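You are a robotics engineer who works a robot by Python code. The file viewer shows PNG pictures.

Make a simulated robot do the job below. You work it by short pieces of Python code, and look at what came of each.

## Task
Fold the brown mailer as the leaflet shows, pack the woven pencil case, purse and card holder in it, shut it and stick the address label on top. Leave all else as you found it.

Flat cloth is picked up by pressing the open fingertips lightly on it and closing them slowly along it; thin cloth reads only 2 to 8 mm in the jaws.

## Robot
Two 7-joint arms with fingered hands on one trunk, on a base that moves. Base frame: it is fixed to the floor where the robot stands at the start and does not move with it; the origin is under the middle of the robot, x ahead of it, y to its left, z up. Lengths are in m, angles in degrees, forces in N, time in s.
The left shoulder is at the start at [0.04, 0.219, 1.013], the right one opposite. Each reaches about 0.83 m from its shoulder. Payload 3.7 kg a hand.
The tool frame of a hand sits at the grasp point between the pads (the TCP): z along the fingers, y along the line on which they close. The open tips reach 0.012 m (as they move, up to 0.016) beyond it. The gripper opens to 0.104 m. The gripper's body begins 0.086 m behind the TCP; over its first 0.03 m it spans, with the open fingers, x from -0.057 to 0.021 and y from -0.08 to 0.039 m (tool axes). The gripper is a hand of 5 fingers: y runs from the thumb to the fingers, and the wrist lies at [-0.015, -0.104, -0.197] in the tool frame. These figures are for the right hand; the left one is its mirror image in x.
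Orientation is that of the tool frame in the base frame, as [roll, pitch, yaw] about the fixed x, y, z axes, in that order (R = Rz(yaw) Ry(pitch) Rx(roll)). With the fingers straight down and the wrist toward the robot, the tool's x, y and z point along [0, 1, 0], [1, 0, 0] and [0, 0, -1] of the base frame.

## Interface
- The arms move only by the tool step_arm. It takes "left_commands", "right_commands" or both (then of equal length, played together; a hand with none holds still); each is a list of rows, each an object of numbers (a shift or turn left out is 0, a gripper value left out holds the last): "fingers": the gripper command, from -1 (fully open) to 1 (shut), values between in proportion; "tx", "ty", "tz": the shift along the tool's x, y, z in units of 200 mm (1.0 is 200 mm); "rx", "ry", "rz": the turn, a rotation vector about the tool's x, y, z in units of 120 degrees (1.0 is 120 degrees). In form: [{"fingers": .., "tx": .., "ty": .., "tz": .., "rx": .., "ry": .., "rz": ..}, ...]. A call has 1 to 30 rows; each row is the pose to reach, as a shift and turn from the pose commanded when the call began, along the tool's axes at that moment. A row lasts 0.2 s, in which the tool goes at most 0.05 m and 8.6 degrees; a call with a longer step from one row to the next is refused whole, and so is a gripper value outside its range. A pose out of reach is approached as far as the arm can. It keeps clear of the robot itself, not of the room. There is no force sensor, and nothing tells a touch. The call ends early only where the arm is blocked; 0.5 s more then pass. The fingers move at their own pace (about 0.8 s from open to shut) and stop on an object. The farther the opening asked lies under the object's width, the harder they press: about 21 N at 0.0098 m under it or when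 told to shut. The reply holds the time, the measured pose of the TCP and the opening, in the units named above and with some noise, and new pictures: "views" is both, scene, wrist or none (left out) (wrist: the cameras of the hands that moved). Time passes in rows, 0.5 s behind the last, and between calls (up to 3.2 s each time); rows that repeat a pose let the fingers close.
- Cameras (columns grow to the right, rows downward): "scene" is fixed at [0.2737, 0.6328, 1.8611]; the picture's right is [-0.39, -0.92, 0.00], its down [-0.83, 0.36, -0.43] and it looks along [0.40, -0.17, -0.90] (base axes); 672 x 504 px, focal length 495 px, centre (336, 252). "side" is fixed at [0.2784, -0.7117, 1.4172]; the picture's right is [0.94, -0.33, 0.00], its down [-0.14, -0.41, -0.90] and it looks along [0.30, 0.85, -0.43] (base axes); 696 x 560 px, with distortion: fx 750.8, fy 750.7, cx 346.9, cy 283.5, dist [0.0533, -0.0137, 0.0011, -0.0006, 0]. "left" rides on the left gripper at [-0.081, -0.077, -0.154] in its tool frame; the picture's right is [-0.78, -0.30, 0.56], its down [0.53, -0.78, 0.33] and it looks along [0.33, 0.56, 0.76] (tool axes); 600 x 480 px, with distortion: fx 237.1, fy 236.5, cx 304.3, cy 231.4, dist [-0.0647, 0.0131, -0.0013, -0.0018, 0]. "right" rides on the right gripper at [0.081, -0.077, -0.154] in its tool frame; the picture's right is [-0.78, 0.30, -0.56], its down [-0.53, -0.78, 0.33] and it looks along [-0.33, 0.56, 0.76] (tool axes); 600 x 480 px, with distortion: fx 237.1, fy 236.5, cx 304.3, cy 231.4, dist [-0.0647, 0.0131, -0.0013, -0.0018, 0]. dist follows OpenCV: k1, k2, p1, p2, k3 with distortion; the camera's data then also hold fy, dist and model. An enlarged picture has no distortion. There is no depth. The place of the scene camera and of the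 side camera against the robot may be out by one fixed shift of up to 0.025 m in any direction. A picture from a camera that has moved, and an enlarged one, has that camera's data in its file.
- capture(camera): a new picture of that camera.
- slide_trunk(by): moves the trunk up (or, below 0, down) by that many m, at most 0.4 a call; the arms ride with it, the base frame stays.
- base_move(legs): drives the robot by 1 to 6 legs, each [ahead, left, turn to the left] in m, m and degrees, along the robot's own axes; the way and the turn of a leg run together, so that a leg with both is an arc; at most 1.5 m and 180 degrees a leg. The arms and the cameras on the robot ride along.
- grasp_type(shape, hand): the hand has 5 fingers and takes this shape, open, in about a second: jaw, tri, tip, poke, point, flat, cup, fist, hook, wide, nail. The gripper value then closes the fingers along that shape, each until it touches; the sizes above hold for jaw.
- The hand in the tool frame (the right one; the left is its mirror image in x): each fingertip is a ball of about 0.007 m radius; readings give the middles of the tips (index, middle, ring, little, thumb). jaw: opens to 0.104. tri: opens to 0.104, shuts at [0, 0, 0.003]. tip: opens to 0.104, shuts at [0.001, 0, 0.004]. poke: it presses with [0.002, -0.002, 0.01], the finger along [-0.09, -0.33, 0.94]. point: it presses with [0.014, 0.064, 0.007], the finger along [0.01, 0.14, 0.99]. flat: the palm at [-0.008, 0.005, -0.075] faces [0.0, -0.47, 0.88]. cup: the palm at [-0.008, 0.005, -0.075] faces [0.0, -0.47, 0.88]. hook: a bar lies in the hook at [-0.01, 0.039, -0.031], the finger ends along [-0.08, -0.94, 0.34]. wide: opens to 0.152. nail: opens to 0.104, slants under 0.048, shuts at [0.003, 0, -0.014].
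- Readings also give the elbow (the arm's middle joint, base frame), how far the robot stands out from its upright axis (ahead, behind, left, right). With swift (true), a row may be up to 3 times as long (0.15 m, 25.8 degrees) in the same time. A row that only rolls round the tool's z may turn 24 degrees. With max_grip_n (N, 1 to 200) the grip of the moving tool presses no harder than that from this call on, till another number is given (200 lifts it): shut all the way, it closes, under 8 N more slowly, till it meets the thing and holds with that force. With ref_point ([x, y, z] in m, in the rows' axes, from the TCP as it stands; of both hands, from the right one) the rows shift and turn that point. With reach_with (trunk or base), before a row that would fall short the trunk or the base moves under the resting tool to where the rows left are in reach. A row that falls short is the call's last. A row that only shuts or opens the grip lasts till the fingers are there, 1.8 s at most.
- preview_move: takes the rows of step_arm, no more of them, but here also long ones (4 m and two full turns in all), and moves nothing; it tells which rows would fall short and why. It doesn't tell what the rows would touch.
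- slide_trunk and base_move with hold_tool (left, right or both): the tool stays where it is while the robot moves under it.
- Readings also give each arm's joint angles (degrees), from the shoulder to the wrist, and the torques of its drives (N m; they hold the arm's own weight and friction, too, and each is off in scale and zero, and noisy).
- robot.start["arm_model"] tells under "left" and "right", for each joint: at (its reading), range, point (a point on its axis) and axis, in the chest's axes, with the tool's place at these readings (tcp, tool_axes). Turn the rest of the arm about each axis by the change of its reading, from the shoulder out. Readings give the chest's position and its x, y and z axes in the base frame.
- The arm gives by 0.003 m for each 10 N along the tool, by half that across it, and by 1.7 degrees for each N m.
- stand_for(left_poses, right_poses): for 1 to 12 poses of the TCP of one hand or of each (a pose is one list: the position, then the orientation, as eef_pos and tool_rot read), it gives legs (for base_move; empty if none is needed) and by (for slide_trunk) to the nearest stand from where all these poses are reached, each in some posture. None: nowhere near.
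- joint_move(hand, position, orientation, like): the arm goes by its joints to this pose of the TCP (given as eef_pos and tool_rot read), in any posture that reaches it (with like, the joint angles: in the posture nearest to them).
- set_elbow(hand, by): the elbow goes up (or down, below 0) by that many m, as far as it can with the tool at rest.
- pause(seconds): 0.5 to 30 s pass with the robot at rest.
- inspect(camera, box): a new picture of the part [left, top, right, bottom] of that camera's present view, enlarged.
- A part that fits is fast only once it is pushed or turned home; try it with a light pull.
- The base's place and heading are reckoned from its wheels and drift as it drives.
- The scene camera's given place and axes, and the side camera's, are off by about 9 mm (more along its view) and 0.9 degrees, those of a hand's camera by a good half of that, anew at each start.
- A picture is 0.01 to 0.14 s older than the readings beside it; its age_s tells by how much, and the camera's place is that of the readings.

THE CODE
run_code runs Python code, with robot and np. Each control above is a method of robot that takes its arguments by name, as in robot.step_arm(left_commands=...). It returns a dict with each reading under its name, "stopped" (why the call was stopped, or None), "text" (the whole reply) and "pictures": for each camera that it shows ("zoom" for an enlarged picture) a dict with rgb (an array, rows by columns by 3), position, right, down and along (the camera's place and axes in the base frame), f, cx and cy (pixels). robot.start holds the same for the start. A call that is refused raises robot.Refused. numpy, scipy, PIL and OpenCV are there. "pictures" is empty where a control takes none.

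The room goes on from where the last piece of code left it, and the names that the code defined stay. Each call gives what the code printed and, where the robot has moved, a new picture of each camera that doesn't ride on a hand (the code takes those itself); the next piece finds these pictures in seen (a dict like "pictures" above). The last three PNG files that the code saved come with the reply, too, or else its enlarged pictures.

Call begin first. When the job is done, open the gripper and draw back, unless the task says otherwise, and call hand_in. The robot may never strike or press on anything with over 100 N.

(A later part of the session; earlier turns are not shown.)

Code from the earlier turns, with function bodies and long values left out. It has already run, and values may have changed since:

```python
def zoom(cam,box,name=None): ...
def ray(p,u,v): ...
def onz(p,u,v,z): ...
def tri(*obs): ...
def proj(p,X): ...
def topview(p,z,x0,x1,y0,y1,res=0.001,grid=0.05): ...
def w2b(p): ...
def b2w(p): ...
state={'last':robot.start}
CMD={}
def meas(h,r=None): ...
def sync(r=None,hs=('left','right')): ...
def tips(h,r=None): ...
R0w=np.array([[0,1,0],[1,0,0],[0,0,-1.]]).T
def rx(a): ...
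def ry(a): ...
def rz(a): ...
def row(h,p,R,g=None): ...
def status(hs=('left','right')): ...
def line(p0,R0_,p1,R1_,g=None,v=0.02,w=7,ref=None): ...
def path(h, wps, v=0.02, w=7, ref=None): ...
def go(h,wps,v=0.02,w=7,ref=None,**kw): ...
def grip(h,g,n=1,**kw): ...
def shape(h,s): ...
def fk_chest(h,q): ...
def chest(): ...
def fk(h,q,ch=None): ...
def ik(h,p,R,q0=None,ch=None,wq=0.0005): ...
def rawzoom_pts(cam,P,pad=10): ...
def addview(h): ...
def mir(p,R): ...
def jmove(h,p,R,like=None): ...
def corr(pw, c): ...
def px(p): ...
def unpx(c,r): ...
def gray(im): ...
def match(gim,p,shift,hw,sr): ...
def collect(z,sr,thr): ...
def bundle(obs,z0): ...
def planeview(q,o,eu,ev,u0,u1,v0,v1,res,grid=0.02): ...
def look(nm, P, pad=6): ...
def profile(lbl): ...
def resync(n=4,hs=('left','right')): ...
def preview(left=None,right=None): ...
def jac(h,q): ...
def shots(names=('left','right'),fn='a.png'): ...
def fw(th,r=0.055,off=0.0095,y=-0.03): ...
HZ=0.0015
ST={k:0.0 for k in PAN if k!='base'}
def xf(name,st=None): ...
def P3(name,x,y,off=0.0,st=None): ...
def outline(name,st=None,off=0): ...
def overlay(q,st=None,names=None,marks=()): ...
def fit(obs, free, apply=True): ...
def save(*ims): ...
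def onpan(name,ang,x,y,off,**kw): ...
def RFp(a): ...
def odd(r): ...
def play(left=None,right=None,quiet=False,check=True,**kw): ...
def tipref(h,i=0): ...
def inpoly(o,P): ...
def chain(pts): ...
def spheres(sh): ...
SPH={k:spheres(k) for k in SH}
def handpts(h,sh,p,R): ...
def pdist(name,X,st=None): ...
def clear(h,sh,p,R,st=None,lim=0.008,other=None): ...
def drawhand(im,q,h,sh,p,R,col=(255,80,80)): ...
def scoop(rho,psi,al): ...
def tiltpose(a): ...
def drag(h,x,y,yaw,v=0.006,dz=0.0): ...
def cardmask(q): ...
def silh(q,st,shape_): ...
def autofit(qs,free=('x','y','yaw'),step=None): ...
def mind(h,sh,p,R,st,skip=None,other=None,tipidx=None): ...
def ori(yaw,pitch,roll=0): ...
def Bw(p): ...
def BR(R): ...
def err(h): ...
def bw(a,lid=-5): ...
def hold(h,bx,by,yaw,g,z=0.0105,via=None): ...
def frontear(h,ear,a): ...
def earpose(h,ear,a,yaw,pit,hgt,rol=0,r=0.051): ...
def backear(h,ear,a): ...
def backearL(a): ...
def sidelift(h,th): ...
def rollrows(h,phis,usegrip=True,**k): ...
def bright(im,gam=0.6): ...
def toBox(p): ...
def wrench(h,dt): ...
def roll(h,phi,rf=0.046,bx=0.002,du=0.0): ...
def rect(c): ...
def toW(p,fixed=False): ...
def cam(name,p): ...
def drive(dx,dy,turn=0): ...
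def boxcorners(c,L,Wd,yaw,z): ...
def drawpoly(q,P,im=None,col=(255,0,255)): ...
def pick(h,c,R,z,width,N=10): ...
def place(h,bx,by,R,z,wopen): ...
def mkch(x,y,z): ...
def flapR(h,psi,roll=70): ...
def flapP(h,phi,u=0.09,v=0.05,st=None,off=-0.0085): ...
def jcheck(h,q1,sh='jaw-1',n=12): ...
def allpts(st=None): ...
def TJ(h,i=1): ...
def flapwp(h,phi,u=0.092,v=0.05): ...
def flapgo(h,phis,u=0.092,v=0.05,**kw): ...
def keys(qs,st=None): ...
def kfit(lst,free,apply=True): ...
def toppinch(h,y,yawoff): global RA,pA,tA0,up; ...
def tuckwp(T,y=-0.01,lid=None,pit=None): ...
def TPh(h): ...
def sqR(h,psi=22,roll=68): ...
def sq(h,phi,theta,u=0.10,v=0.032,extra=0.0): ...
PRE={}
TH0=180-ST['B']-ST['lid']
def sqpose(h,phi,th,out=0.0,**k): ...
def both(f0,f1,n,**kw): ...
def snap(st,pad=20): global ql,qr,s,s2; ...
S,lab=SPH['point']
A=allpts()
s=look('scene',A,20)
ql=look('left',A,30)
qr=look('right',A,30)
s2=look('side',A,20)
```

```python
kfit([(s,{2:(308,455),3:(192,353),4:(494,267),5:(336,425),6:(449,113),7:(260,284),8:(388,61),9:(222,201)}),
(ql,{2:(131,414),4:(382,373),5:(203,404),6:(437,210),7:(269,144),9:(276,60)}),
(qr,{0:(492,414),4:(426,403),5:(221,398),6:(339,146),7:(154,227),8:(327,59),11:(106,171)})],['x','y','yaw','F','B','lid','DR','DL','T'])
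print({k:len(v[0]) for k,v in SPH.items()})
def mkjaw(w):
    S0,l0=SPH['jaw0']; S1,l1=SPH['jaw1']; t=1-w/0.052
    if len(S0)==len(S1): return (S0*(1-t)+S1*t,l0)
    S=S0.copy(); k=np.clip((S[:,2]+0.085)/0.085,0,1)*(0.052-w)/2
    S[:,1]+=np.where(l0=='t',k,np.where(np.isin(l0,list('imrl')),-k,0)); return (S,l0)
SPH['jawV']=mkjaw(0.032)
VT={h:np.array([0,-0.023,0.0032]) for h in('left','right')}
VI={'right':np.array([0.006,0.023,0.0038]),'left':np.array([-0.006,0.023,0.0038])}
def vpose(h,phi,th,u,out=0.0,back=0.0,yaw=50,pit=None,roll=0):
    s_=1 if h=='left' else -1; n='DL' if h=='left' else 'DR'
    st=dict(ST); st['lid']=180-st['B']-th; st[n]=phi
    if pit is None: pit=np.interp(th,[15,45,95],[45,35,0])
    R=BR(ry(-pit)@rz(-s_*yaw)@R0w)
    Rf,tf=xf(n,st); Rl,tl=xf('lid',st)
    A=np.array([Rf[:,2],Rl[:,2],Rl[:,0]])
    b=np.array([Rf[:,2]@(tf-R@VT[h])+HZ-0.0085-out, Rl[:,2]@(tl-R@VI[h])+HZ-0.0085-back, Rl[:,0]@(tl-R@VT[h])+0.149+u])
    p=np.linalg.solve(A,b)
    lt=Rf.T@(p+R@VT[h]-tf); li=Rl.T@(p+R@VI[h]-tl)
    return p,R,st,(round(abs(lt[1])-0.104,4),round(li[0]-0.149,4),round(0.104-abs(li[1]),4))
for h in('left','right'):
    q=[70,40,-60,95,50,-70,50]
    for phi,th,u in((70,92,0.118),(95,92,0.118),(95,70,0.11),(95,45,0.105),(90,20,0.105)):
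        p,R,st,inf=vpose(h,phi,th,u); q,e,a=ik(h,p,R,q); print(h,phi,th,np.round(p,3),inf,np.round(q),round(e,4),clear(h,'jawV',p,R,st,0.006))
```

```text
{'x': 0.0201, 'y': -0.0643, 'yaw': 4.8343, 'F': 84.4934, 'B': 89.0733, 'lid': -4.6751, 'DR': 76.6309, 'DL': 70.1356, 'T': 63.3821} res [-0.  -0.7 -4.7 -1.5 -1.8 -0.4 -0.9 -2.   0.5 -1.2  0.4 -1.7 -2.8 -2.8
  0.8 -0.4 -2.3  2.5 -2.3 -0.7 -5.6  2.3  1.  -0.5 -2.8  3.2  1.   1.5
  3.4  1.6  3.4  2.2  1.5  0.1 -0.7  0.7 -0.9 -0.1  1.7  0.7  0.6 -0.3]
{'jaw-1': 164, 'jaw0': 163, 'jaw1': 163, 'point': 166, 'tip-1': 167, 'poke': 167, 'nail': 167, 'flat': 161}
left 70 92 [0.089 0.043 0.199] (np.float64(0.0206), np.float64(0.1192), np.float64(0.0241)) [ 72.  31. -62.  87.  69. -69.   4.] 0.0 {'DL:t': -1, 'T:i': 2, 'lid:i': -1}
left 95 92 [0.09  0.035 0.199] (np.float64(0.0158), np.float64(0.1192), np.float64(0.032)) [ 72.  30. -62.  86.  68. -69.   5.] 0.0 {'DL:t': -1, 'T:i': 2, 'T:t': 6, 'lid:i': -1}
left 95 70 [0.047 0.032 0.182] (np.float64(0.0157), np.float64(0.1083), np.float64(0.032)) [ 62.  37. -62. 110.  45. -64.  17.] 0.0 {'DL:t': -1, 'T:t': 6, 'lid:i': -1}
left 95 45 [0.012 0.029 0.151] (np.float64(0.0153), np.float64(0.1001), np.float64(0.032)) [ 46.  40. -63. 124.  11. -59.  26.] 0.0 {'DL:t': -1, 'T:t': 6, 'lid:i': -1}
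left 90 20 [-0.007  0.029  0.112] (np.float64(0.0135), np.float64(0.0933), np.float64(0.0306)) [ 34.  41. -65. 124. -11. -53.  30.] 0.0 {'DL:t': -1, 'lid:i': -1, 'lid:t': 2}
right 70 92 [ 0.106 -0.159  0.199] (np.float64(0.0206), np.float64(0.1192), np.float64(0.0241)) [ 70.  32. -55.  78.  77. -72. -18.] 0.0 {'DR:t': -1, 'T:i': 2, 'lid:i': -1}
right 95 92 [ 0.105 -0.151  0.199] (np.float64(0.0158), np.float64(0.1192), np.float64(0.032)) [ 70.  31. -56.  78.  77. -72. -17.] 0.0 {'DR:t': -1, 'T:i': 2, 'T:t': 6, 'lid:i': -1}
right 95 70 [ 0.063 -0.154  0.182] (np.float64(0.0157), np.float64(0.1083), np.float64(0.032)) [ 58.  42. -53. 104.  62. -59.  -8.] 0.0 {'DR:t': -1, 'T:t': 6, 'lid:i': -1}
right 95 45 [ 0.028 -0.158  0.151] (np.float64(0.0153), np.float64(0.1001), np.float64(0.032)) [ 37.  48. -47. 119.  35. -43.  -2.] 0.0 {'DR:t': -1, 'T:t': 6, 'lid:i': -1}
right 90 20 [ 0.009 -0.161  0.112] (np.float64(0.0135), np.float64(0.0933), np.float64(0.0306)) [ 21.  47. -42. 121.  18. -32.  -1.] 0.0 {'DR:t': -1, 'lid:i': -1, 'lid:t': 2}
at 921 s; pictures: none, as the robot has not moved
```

```python
TH0=180-ST['B']-ST['lid']; print(TH0)
YV=46
play(left=path('left',[(CMD['left'][0]+[0,0.09,0.07],None)],v=0.02),right=path('right',[(CMD['right'][0]+[0,-0.07,0.05],None)],v=0.02))
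shape('left','jaw'); shape('right','jaw')
for h,s_ in(('left',1),('right',-1)):
    p,R,st,inf=vpose(h,70,TH0,0.118,yaw=YV); p=p+[-0.02,s_*0.15,0.09]
    q,e,a=ik(h,p,R,[70,50,-55,85,85,-75,-10]); PRE[h]=(p,R,q); print(h,np.round(p,3),np.round(q),e); jcheck(h,q,'jaw-1',8)
```

```text
95.6017637838018
left W [-0.001   0.2155  0.2397] err mm [ 0.7 -1.1 -1.3] deg 0.2 w 0.0 q [7.0, 74.7, -16.1, 111.8, 120.4, -18.1, 29.0] elb [-0.42  0.49  0.31]
right W [ 0.0146 -0.3183  0.2213] err mm [-0.4 -0.5  0.5] deg 0.1 w 0.0002 q [9.1, 61.9, -7.4, 98.7, 119.9, -38.7, 19.5] elb [-0.4  -0.53  0.24]
left [0.075 0.196 0.289] [ 79.  47. -54.  86.  84. -80.  -7.] 4.7374100246954484e-08
[-0.002  0.214  0.24 ] 0.124 disp:l elb [-0.42  0.49  0.31]
[0.005 0.204 0.236] 0.134 disp:l elb [-0.4   0.48  0.29]
[0.015 0.194 0.232] 0.125 DL:i elb [-0.37  0.47  0.28]
[0.025 0.185 0.231] 0.11 DL:i elb [-0.34  0.46  0.28]
[0.037 0.179 0.233] 0.098 DL:i elb [-0.31  0.45  0.29]
[0.05  0.178 0.243] 0.093 lid:i elb [-0.28  0.43  0.3 ]
[0.063 0.184 0.26 ] 0.097 lid:i elb [-0.25  0.42  0.33]
[0.075 0.196 0.289] 0.115 lid:i elb [-0.22  0.4   0.36]
right [ 0.092 -0.31   0.289] [ 80.  46. -52.  73.  90. -84. -27.] 2.3981144986644084e-07
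[ 0.014 -0.32   0.22 ] 0.136 DR:i elb [-0.4  -0.54  0.24]
[ 0.025 -0.305  0.216] 0.116 DR:i elb [-0.38 -0.53  0.24]
[ 0.036 -0.293  0.215] 0.099 DR:i elb [-0.34 -0.52  0.24]
[ 0.047 -0.284  0.218] 0.085 DR:i elb [-0.31 -0.51  0.26]
[ 0.059 -0.28   0.225] 0.077 DR:i elb [-0.28 -0.5   0.27]
[ 0.071 -0.283  0.238] 0.078 lid:i elb [-0.26 -0.49  0.3 ]
[ 0.083 -0.293  0.259] 0.087 lid:i elb [-0.23 -0.48  0.33]
[ 0.092 -0.31   0.289] 0.109 T:i elb [-0.22 -0.47  0.36]
at 925 s; pictures: scene, side
```

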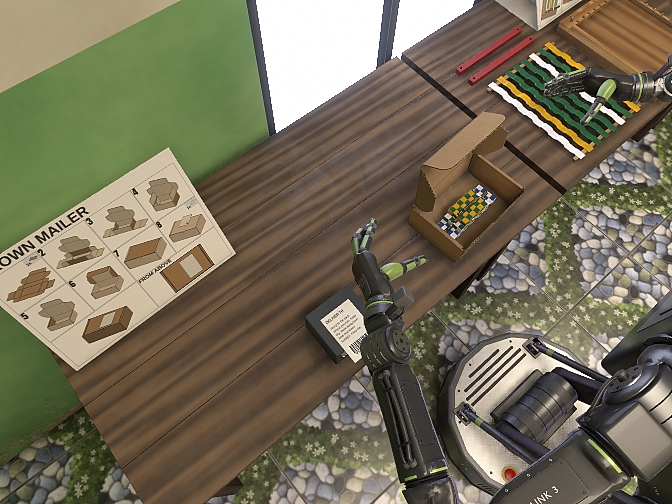

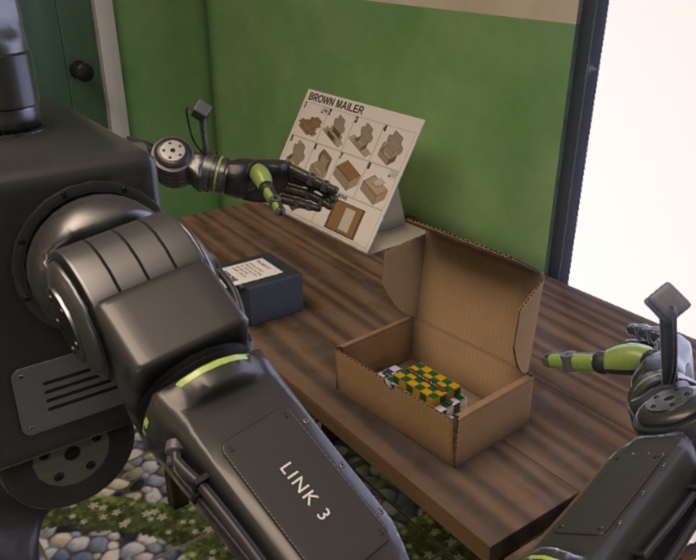

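```python
for h in('left','right'): jmove(h,*PRE[h][:2],like=PRE[h][2])
gV=1-0.032/0.052
for w in(0.07,0.045,0.032):
    play(left=[CMD['left']+(1-w/0.052,)],right=[CMD['right']+(1-w/0.052,)],quiet=True,max_grip_n=200)
print(state['last']['left_fingertips'],state['last']['right_fingertips'])
def vp(h,*a,**k): return vpose(h,*a,yaw=YV,**k)[:2]
W_={}
for h,s_,f in(('left',1,70),('right',-1,76)):
    p,R=vp(h,f,TH0,0.12,out=0.008,back=0.008)
    W_[h]=path(h,[(p+[0.015,s_*0.06,0.03],R),(p+[0.008,s_*0.02,0.0],R),(p,R)],v=0.012)
play(**W_)
snap(ST,30)
```

```text
left W [0.0754 0.196  0.2896] err mm [0.5 0.2 0.6] deg 0.2 w 0.1009 q [77.8, 47.0, -51.9, 86.3, 83.1, -81.4, -6.6] elb [-0.22  0.41  0.35]
right W [ 0.0927 -0.3104  0.2884] err mm [ 0.4 -0.1 -0.6] deg 0.2 w 0.1014 q [77.1, 45.3, -47.4, 73.6, 87.7, -85.7, -27.0] elb [-0.22 -0.47  0.36]
[[-0.0052, 0.0226, 0.0041], [0.0113, 0.0229, 0.0037], [0.0271, 0.0222, 0.0006], [0.0435, 0.0254, -0.012], [0.0004, -0.0232, 0.0034]] [[0.0056, 0.0236, 0.0042], [-0.0107, 0.0227, 0.0038], [-0.0273, 0.0235, 0.0], [-0.0436, 0.026, -0.0123], [0.0004, -0.0232, 0.0031]]
left W [0.1042 0.0532 0.1994] err mm [ 1.7  1.1 -0.8] deg 0.2 w 0.0312 q [72.3, 29.6, -60.4, 83.3, 67.8, -70.9, 5.7] elb [-0.18  0.33  0.31]
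right W [ 0.1206 -0.1651  0.1994] err mm [-0.2 -1.7 -0.8] deg 0.2 w 0.0316 q [71.8, 30.4, -56.0, 74.4, 76.5, -72.3, -15.0] elb [-0.18 -0.4   0.32]
at 940 s; pictures: scene, side, a.png, b.png, c.png
```

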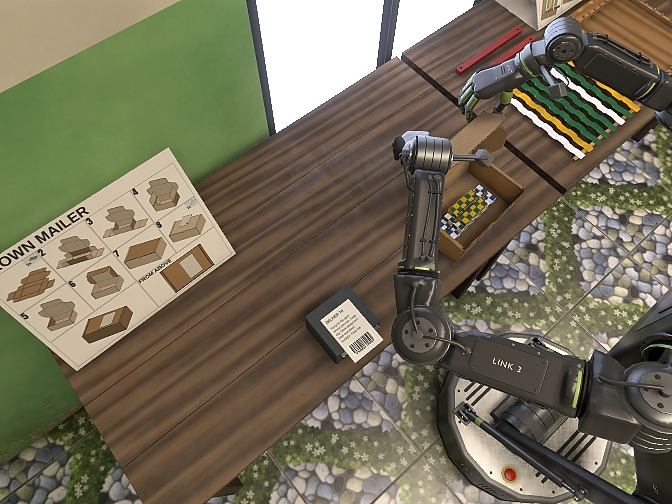

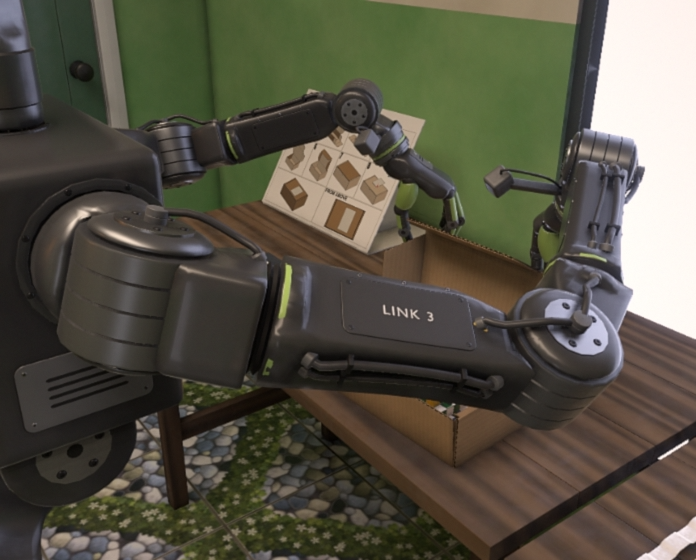

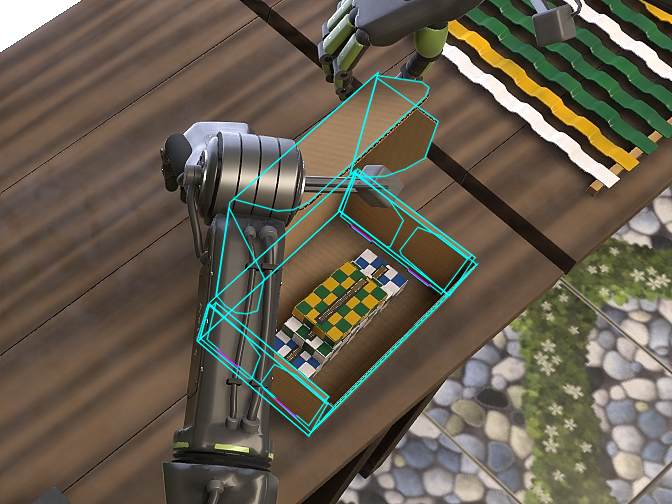

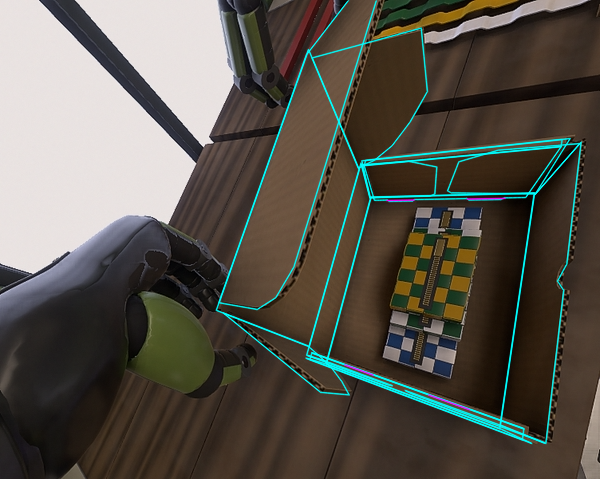

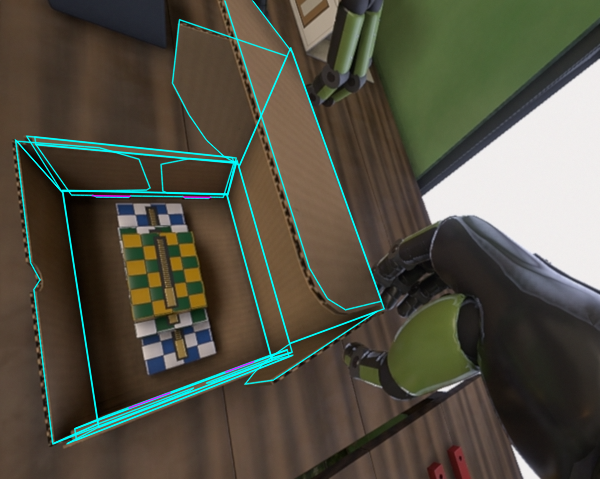

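```python
VS=np.array([70,76,TH0,0.12,0.008,0.008])
def vgo(t,n,**kw):
    global VS
    L=[];Rr=[];t=np.array(t,float)
    for k in np.linspace(0,1,n+1)[1:]:
        a=VS+(t-VS)*k
        L.append(vp('left',a[0],a[2],a[3],out=a[4],back=a[5])+(None,)); Rr.append(vp('right',a[1],a[2],a[3],out=a[4],back=a[5])+(None,))
    play(left=L,right=Rr,**kw); VS=t
    if not kw.get('quiet'):
        for h in('left','right'): print(h,state['last'][h+'_fingertips'][0],state['last'][h+'_fingertips'][4])
vgo([70,76,TH0,0.12,0.0,0.0],4,quiet=True)
vgo([92,96,TH0-3,0.119,-0.0015,0.0],6,quiet=True)
vgo([92,96,75,0.113,-0.0015,0.0],9)
snap(dict(ST,DL=92,DR=96,lid=180-ST['B']-75),25)
```

```text
left W [0.0552 0.0343 0.1882] err mm [0.9 1.6 0.5] deg 0.3 w 0.0321 q [65.0, 36.2, -62.6, 107.3, 48.1, -66.4, 20.8] elb [-0.2   0.36  0.29]
right W [ 0.069  -0.1528  0.1885] err mm [-1.   0.1  0.8] deg 0.2 w 0.0323 q [62.4, 41.9, -56.7, 101.7, 63.3, -60.1, -1.9] elb [-0.23 -0.46  0.29]
left [-0.0052, 0.0226, 0.0041] [0.0008, -0.0241, 0.0034]
right [0.0056, 0.0236, 0.0042] [-0.0002, -0.0239, 0.0034]
at 945 s; pictures: scene, side, a.png, b.png, c.png
```

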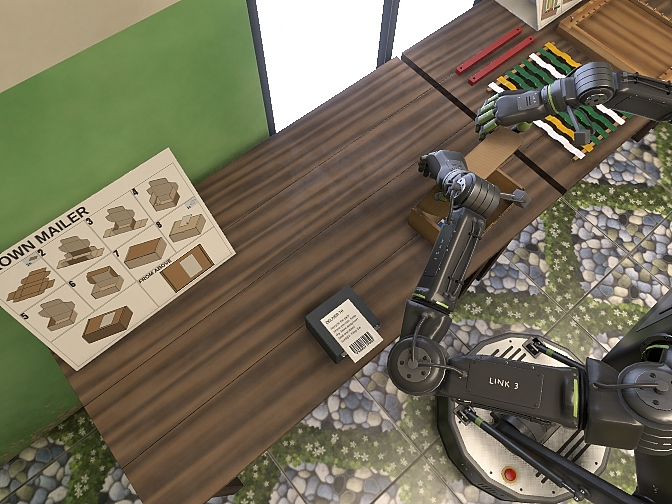

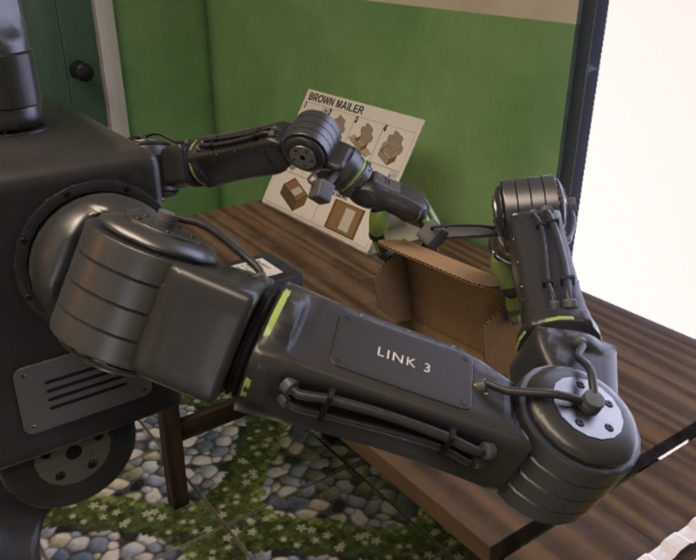

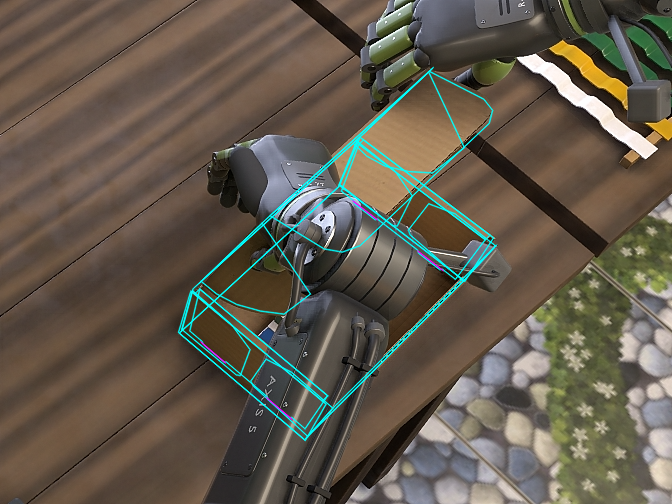

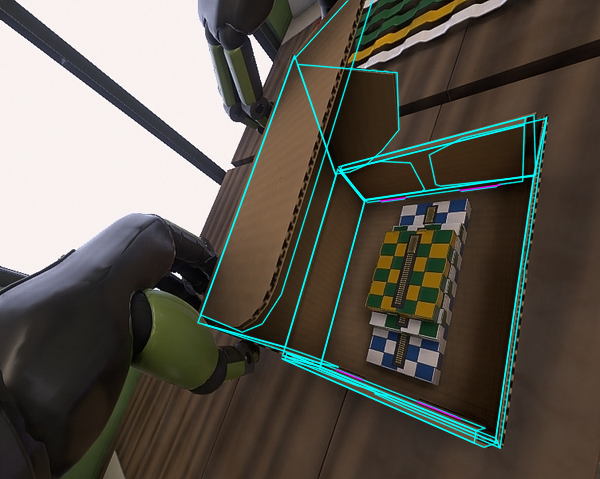

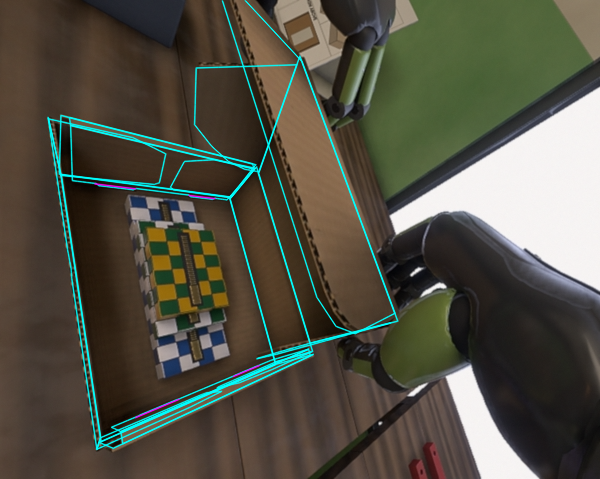

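```python
def flaplook(st):
    out=[]
    for h,n,sg in(('left','DL',1),('right','DR',-1)):
        P=np.vstack([outline(n,st),[Bw([0.075,sg*0.116,0.076]),Bw([-0.02,sg*0.116,0.076]),Bw([-0.02,sg*0.09,0.076])]])
        q=look(h,P,12); im=bright(q['rgb'],0.5); out.append((q,im))
        print(h,{f:np.round(proj(q,P3(n,0.264,sg*0.17,0,dict(st,**{n:f})))[0]).tolist() for f in(84,88,92,96,100)})
    save(out[0][1],out[1][1]); return out
st=dict(ST,DL=92,DR=96,lid=180-ST['B']-75)
o=flaplook(st)
```

```text
left {84: [346.0, 284.0], 88: [354.0, 261.0], 92: [360.0, 237.0], 96: [365.0, 213.0], 100: [368.0, 189.0]}
right {84: [258.0, 289.0], 88: [249.0, 266.0], 92: [243.0, 242.0], 96: [238.0, 218.0], 100: [235.0, 194.0]}
at 945 s; pictures: a.png, b.png
```

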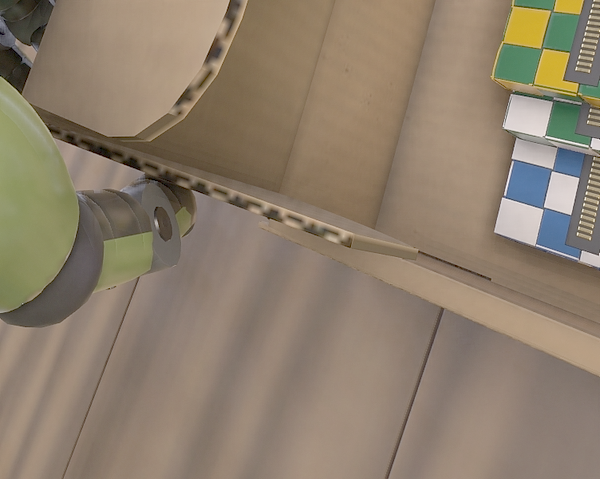

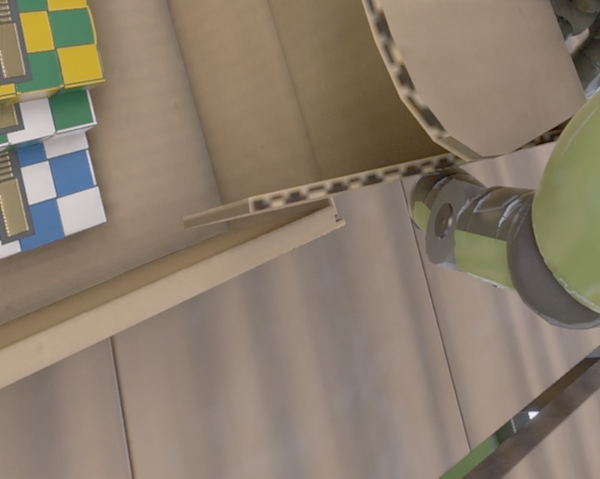

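```python
vgo([93,95,55,0.108,-0.0015,0.0],10)
st=dict(ST,DL=92,DR=96,lid=180-ST['B']-55)
o=flaplook(st)
s=look('scene',allpts(st),25); save(o[0][1],o[1][1],overlay(s,st))
```

```text
left W [0.021  0.0313 0.1643] err mm [-1.6  1.6 -0.2] deg 0.4 w 0.0332 q [55.4, 40.0, -66.2, 121.2, 21.9, -63.3, 30.6] elb [-0.23  0.37  0.25]
right W [ 0.0383 -0.1561  0.1651] err mm [-0.  -0.2  0.6] deg 0.2 w 0.0317 q [49.3, 49.2, -55.3, 116.8, 41.9, -47.9, 6.7] elb [-0.28 -0.48  0.25]
left [-0.0052, 0.0226, 0.0041] [0.0008, -0.0241, 0.0034]
right [0.0056, 0.0236, 0.0042] [-0.0002, -0.0239, 0.0034]
left {84: [418.0, 313.0], 88: [427.0, 286.0], 92: [435.0, 258.0], 96: [440.0, 230.0], 100: [443.0, 201.0]}
right {84: [187.0, 318.0], 88: [177.0, 291.0], 92: [170.0, 263.0], 96: [164.0, 234.0], 100: [160.0, 206.0]}
at 947 s; pictures: scene, side, a.png, b.png, c.png
```

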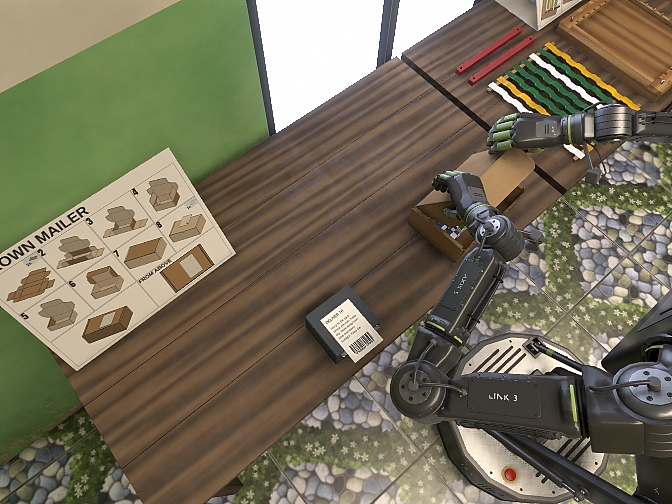

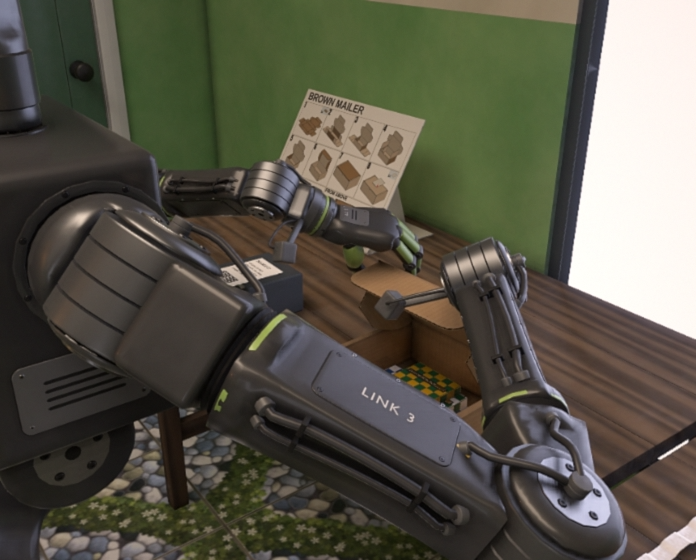

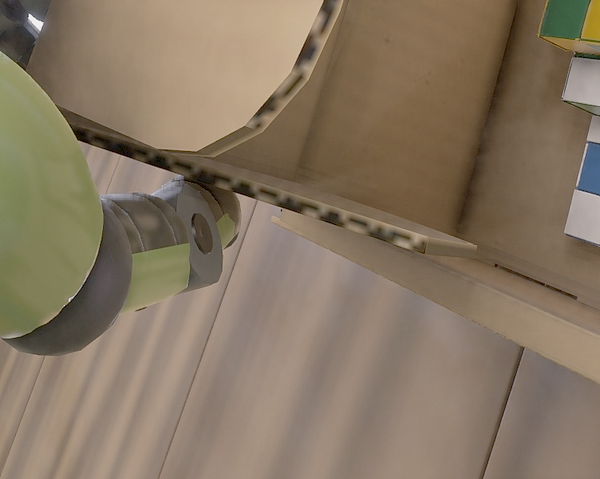

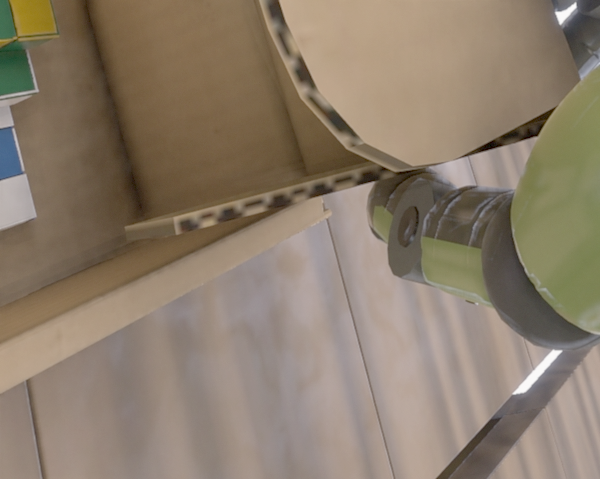

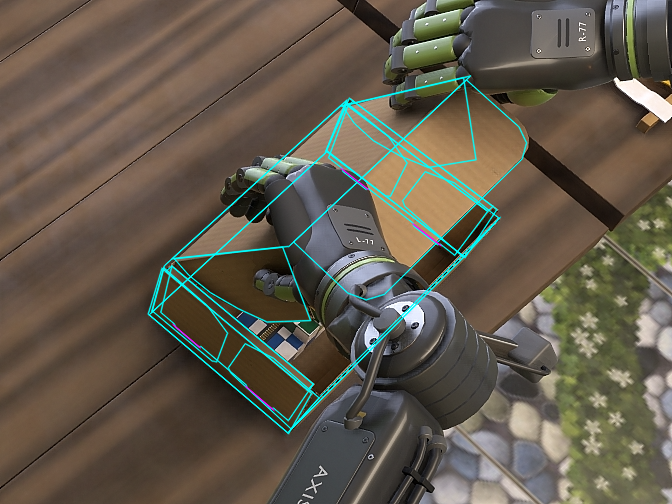

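```python
vgo([92,93,40,0.106,-0.0015,0.0],8,quiet=True)
vgo([89,89,34,0.106,0.008,0.0],5,quiet=True)
vgo([89,89,16,0.11,0.009,0.0],9)
st=dict(ST,DL=88,DR=88,lid=180-ST['B']-16)
snap(st,30)
save(overlay(s,st),bright(ql['rgb']),bright(qr['rgb']))
```

```text
left W [-0.0146  0.039   0.1068] err mm [-0.4  0.7  1.2] deg 0.1 w 0.0323 q [35.1, 43.0, -70.0, 125.3, -19.5, -54.6, 40.5] elb [-0.3   0.38  0.19]
right W [ 0.0026 -0.1713  0.1079] err mm [-0.8  0.   2.3] deg 0.1 w 0.0326 q [19.9, 51.3, -45.4, 121.6, 3.9, -28.4, 16.0] elb [-0.37 -0.49  0.2 ]
left [-0.0052, 0.0226, 0.0041] [0.0008, -0.0241, 0.0034]
right [0.0062, 0.0227, 0.0038] [-0.0002, -0.0239, 0.0034]
at 953 s; pictures: scene, side, a.png, b.png, c.png
```

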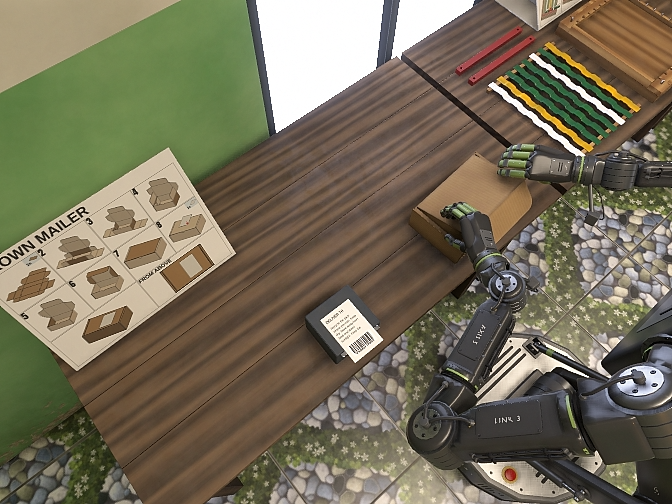

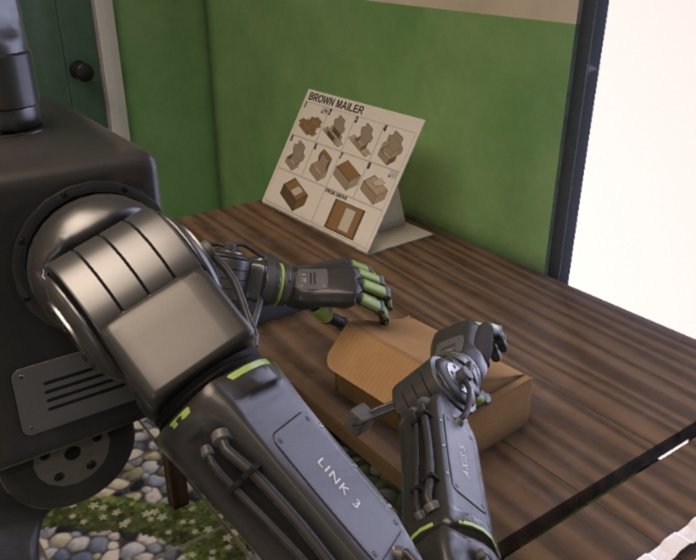

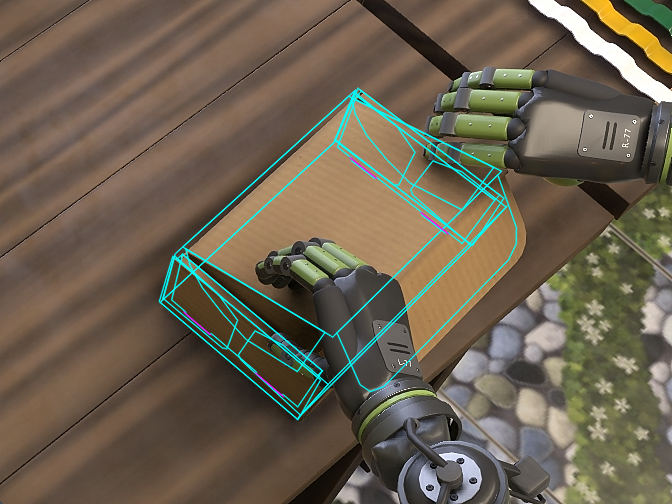

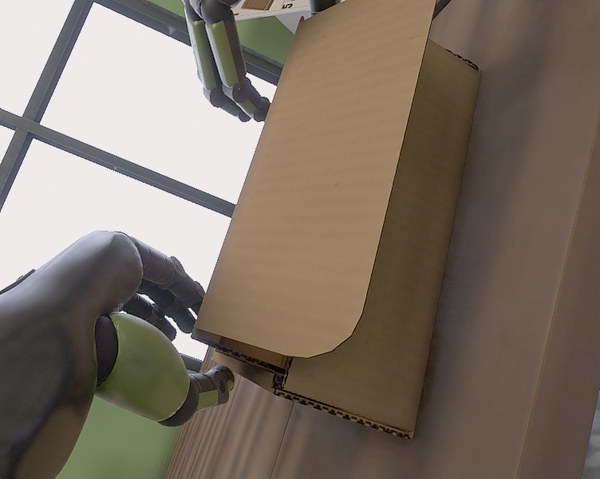

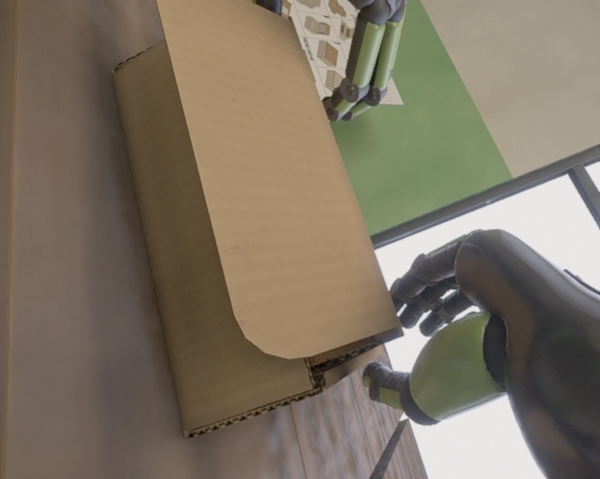

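```python
vgo([89,89,30,0.11,0.009,0.002],7,quiet=True)
vgo([89,89,48,0.11,0.010,0.004],9)
st=dict(ST,DL=88,DR=88,lid=180-ST['B']-35)
snap(st,30)
save(overlay(s,st),overlay(ql,st),overlay(qr,st)); keys([('scene',s),('left',ql),('right',qr)],st)
```

```text
left W [0.0133 0.0431 0.1604] err mm [-0.3  1.4  0.6] deg 0.0 w 0.0325 q [51.4, 43.4, -66.8, 125.0, 13.3, -60.6, 32.8] elb [-0.25  0.39  0.25]
right W [ 0.0318 -0.1696  0.1596] err mm [ 0.4  0.3 -0.2] deg 0.1 w 0.0326 q [44.9, 53.2, -55.2, 119.7, 34.3, -41.8, 9.7] elb [-0.3  -0.5   0.25]
left [-0.0052, 0.0226, 0.0041] [0.0008, -0.0241, 0.0034]
right [0.0062, 0.0227, 0.0038] [-0.0002, -0.0239, 0.0034]
scene [(0, 461, 244), (1, 325, 140), (2, 286, 418), (3, 149, 302), (4, 496, 206), (5, 318, 383), (6, 473, 183), (7, 303, 349), (8, 489, 123), (9, 315, 291), (10, 520, 214), (11, 389, 345)]
left [(0, 551, 113), (1, 372, 188), (2, 506, 441), (3, 325, 369), (4, 508, 45), (5, 441, 415), (6, 447, 71), (7, 378, 378), (8, 355, 25), (9, 259, 331), (10, 503, -15), (11, 439, 318)]
right [(0, 89, 442), (1, 271, 364), (2, 40, 109), (3, 222, 183), (4, 154, 416), (5, 83, 40), (6, 218, 377), (7, 145, 66), (8, 338, 329), (9, 238, 19), (10, 155, 321), (11, 86, -22)]
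at 957 s; pictures: scene, side, a.png, b.png, c.png
```

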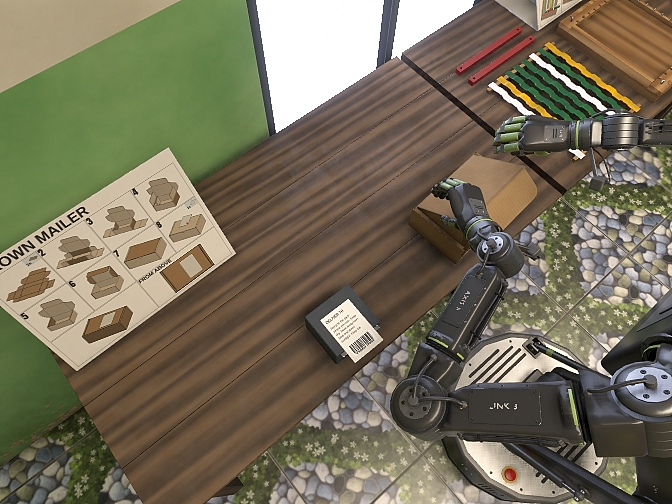

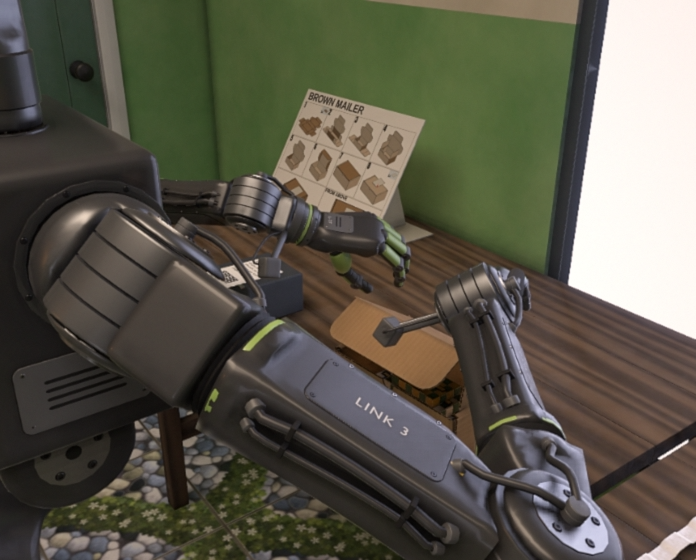

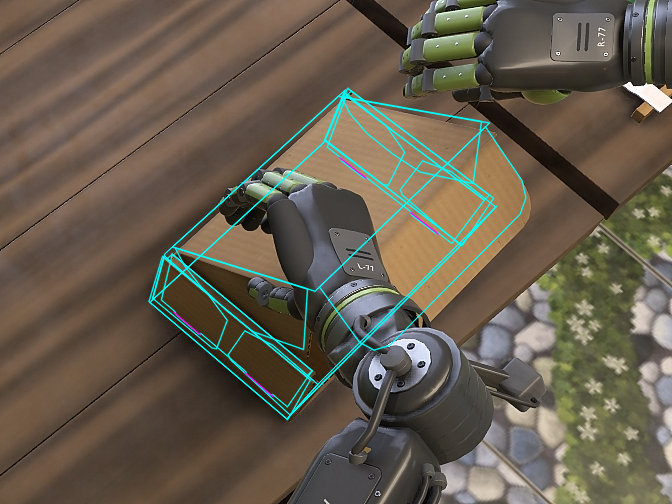

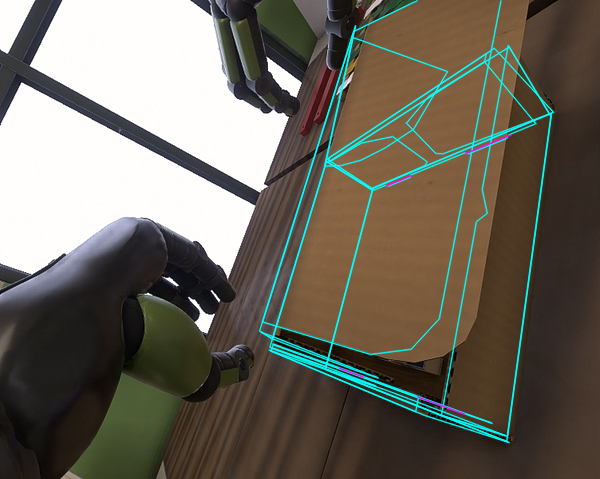

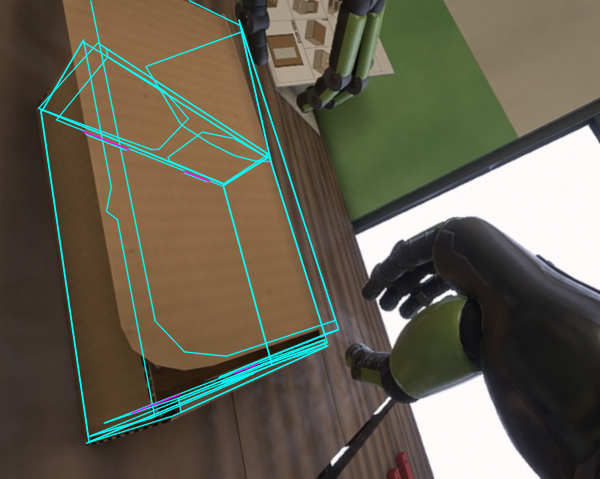

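```python
ST.update(DL=88,DR=88,lid=180-ST['B']-30)
fit([(s,'base',-0.074,0.116,287,418),(s,'base',0.074,0.116,150,301),(ql,'base',-0.074,-0.116,555,105),(ql,'base',-0.074,0.116,514,440),(ql,'lid',0.294,0.104,278,338),(qr,'base',-0.074,-0.116,92,444),(qr,'base',-0.074,0.116,38,103),(qr,'lid',0.294,-0.104,323,332)],['x','y','yaw','lid'])
SPH['jawT']=mkjaw(0.042)
TT=np.array([0,-0.028,0.003]); TI=np.array([-0.003,0.028,0.0038])
def tpose(T,th,out=0.0,back=0.0,y=0.03,pit=None):
    st=dict(ST); st['lid']=180-st['B']-th; st['T']=T
    R=BR(ori(0,60-th if pit is None else pit))
    Rf,tf=xf('T',st); Rl,tl=xf('lid',st)
    A=np.array([Rf[:,2],Rl[:,2],Rl[:,1]])
    b=np.array([Rf[:,2]@(tf-R@TT)+HZ-0.0085-out, Rl[:,2]@(tl-R@TI)+HZ-0.0085-back, Rl[:,1]@(tl-R@TT)+y])
    p=np.linalg.solve(A,b); lt=Rf.T@(p+R@TT-tf); li=Rl.T@(p+R@TI-tl)
    return p,R,st,(round(float(lt[0]-0.294),4),round(float(li[0]-0.149),4))
RS=BR(rz(-46)@R0w)
def stoppose(gap,z=0.058): return P3('B',0.074+z-0.0015,0.092,-0.0085-gap)-RS@VI['left'],RS
pS,_=stoppose(0); print(pS,np.round(ik('left',pS,RS)[0]),clear('left','jawV',pS,RS,None,0.02))
q=None
for T,th,bk in((60,30,0.005),(80,30,0.003),(99,29,0),(99,20,0)):
    p,R,st,inf=tpose(T,th,0,bk); q,e,a=ik('right',p,R,q if q is not None else [55,30,-75,120,-10,-70,70]); print(T,th,np.round(p,3),inf,np.round(q),round(e,4),clear('right','jawT',p,R,st,0.01,('left','jawV',pS,RS)))
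```

```text
{'x': 0.0187, 'y': -0.0645, 'yaw': 5.2284, 'lid': 58.8304} res [ 2.1  1.4  1.2  2.5 -3.   5.9 -2.9  1.9 -1.2 -2.1 -4.2 -0.9 -2.1  3.8
 -0.6  3.8]
[0.0799 0.0543 0.0617] [ 55.  30. -60.  84.  57. -59.   4.] {'B:i': -1, 'B:m': 11, 'B:t': 16, 'DL:i': 15, 'DL:t': 15, 'IL:i': 12, 'IL:m': 16, 'IL:t': 11, 'SL:i': 16, 'SL:m': 14, 'SL:t': 4, 'eBL:i': 13, 'eBL:m': 13, 'eBL:t': 7, 'lid:i': 4, 'lid:m': 18, 'lid:t': 18, 'stL:i': 18, 'stL:t': 7}
60 30 [-0.054 -0.041  0.151] (0.0449, 0.1461) [ 46.  21. -78. 128. -15. -99.  73.] 0.0 {'T:i': 5, 'T:m': 4, 'T:r': 7, 'T:t': 0, 'lid:i': 5, 'lid:m': 4, 'lid:r': 7}
80 30 [-0.043 -0.04   0.141] (0.0387, 0.1314) [ 46.  21. -78. 126. -15. -96.  74.] 0.0 {'T:i': 8, 'T:m': 8, 'T:r': 8, 'T:t': 0, 'lid:i': 2, 'lid:m': 2, 'lid:r': 5}
99 29 [-0.034 -0.039  0.13 ] (0.0387, 0.1186) [ 46.  22. -79. 123. -17. -93.  75.] 0.0 {'T:t': 0, 'lid:i': -1, 'lid:l': 9, 'lid:m': -1, 'lid:r': 2}
99 20 [-0.041 -0.04   0.11 ] (0.0387, 0.1186) [ 42.  23. -86. 121. -33. -89.  82.] 0.0 {'F:t': 6, 'T:t': 0, 'lid:i': -1, 'lid:l': 9, 'lid:m': -1, 'lid:r': 2}
at 957 s; pictures: none, as the robot has not moved
```

```python
p0,R0_=CMD['left']; pS,_=stoppose(0.012)
L=path('left',[(p0+[0.03,0.015,0.02],R0_),(pS+[0.012,0.012,0.10],RS),(pS+[0.004,0.005,0.03],RS),(pS+[0,0.002,0],RS)],v=0.015)
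print(min(mind('left','jawV',p,R,ST) for p,R,g in L))
play(left=L)
TH=180-ST['B']-ST['lid']
p0,R0_=CMD['right']; p,R,st,inf=tpose(62,TH,0.025,0.025)
Rr=path('right',[(p0+[0.0,-0.01,0.05],R0_),(p+[0.0,-0.03,0.03],R,1-0.042/0.052),(p,R)],v=0.015)
print(min(mind('right','jawT',p_,R_,ST,other=('left','jawV',*CMD['left'])) for p_,R_,g in Rr))
play(right=Rr); print(state['last']['right_fingertips'])
snap(ST,25); save(overlay(s),overlay(ql),overlay(s2))
```

```text
(np.float64(0.00591526126396116), 'SL:t')
left W [0.0925 0.058  0.0612] err mm [ 0.7  0.7 -0.3] deg 0.3 w 0.0325 q [61.4, 31.5, -69.0, 81.4, 62.1, -54.1, 5.2] elb [-0.2   0.33  0.26]
(np.float64(0.025082983654105925), 'DR:t')
right W [-0.0543 -0.0419  0.1816] err mm [ 0.3 -0.8  0.4] deg 0.3 w 0.0418 q [38.2, 15.4, -63.7, 131.1, -15.3, -100.9, 57.1] elb [-0.25 -0.32  0.15]
[[0.0053, 0.0276, 0.004], [-0.0113, 0.028, 0.0042], [-0.0263, 0.0293, 0.0002], [-0.0425, 0.0312, -0.0118], [-0.0004, -0.029, 0.0022]]
at 965 s; pictures: scene, side, a.png, b.png, c.png
```

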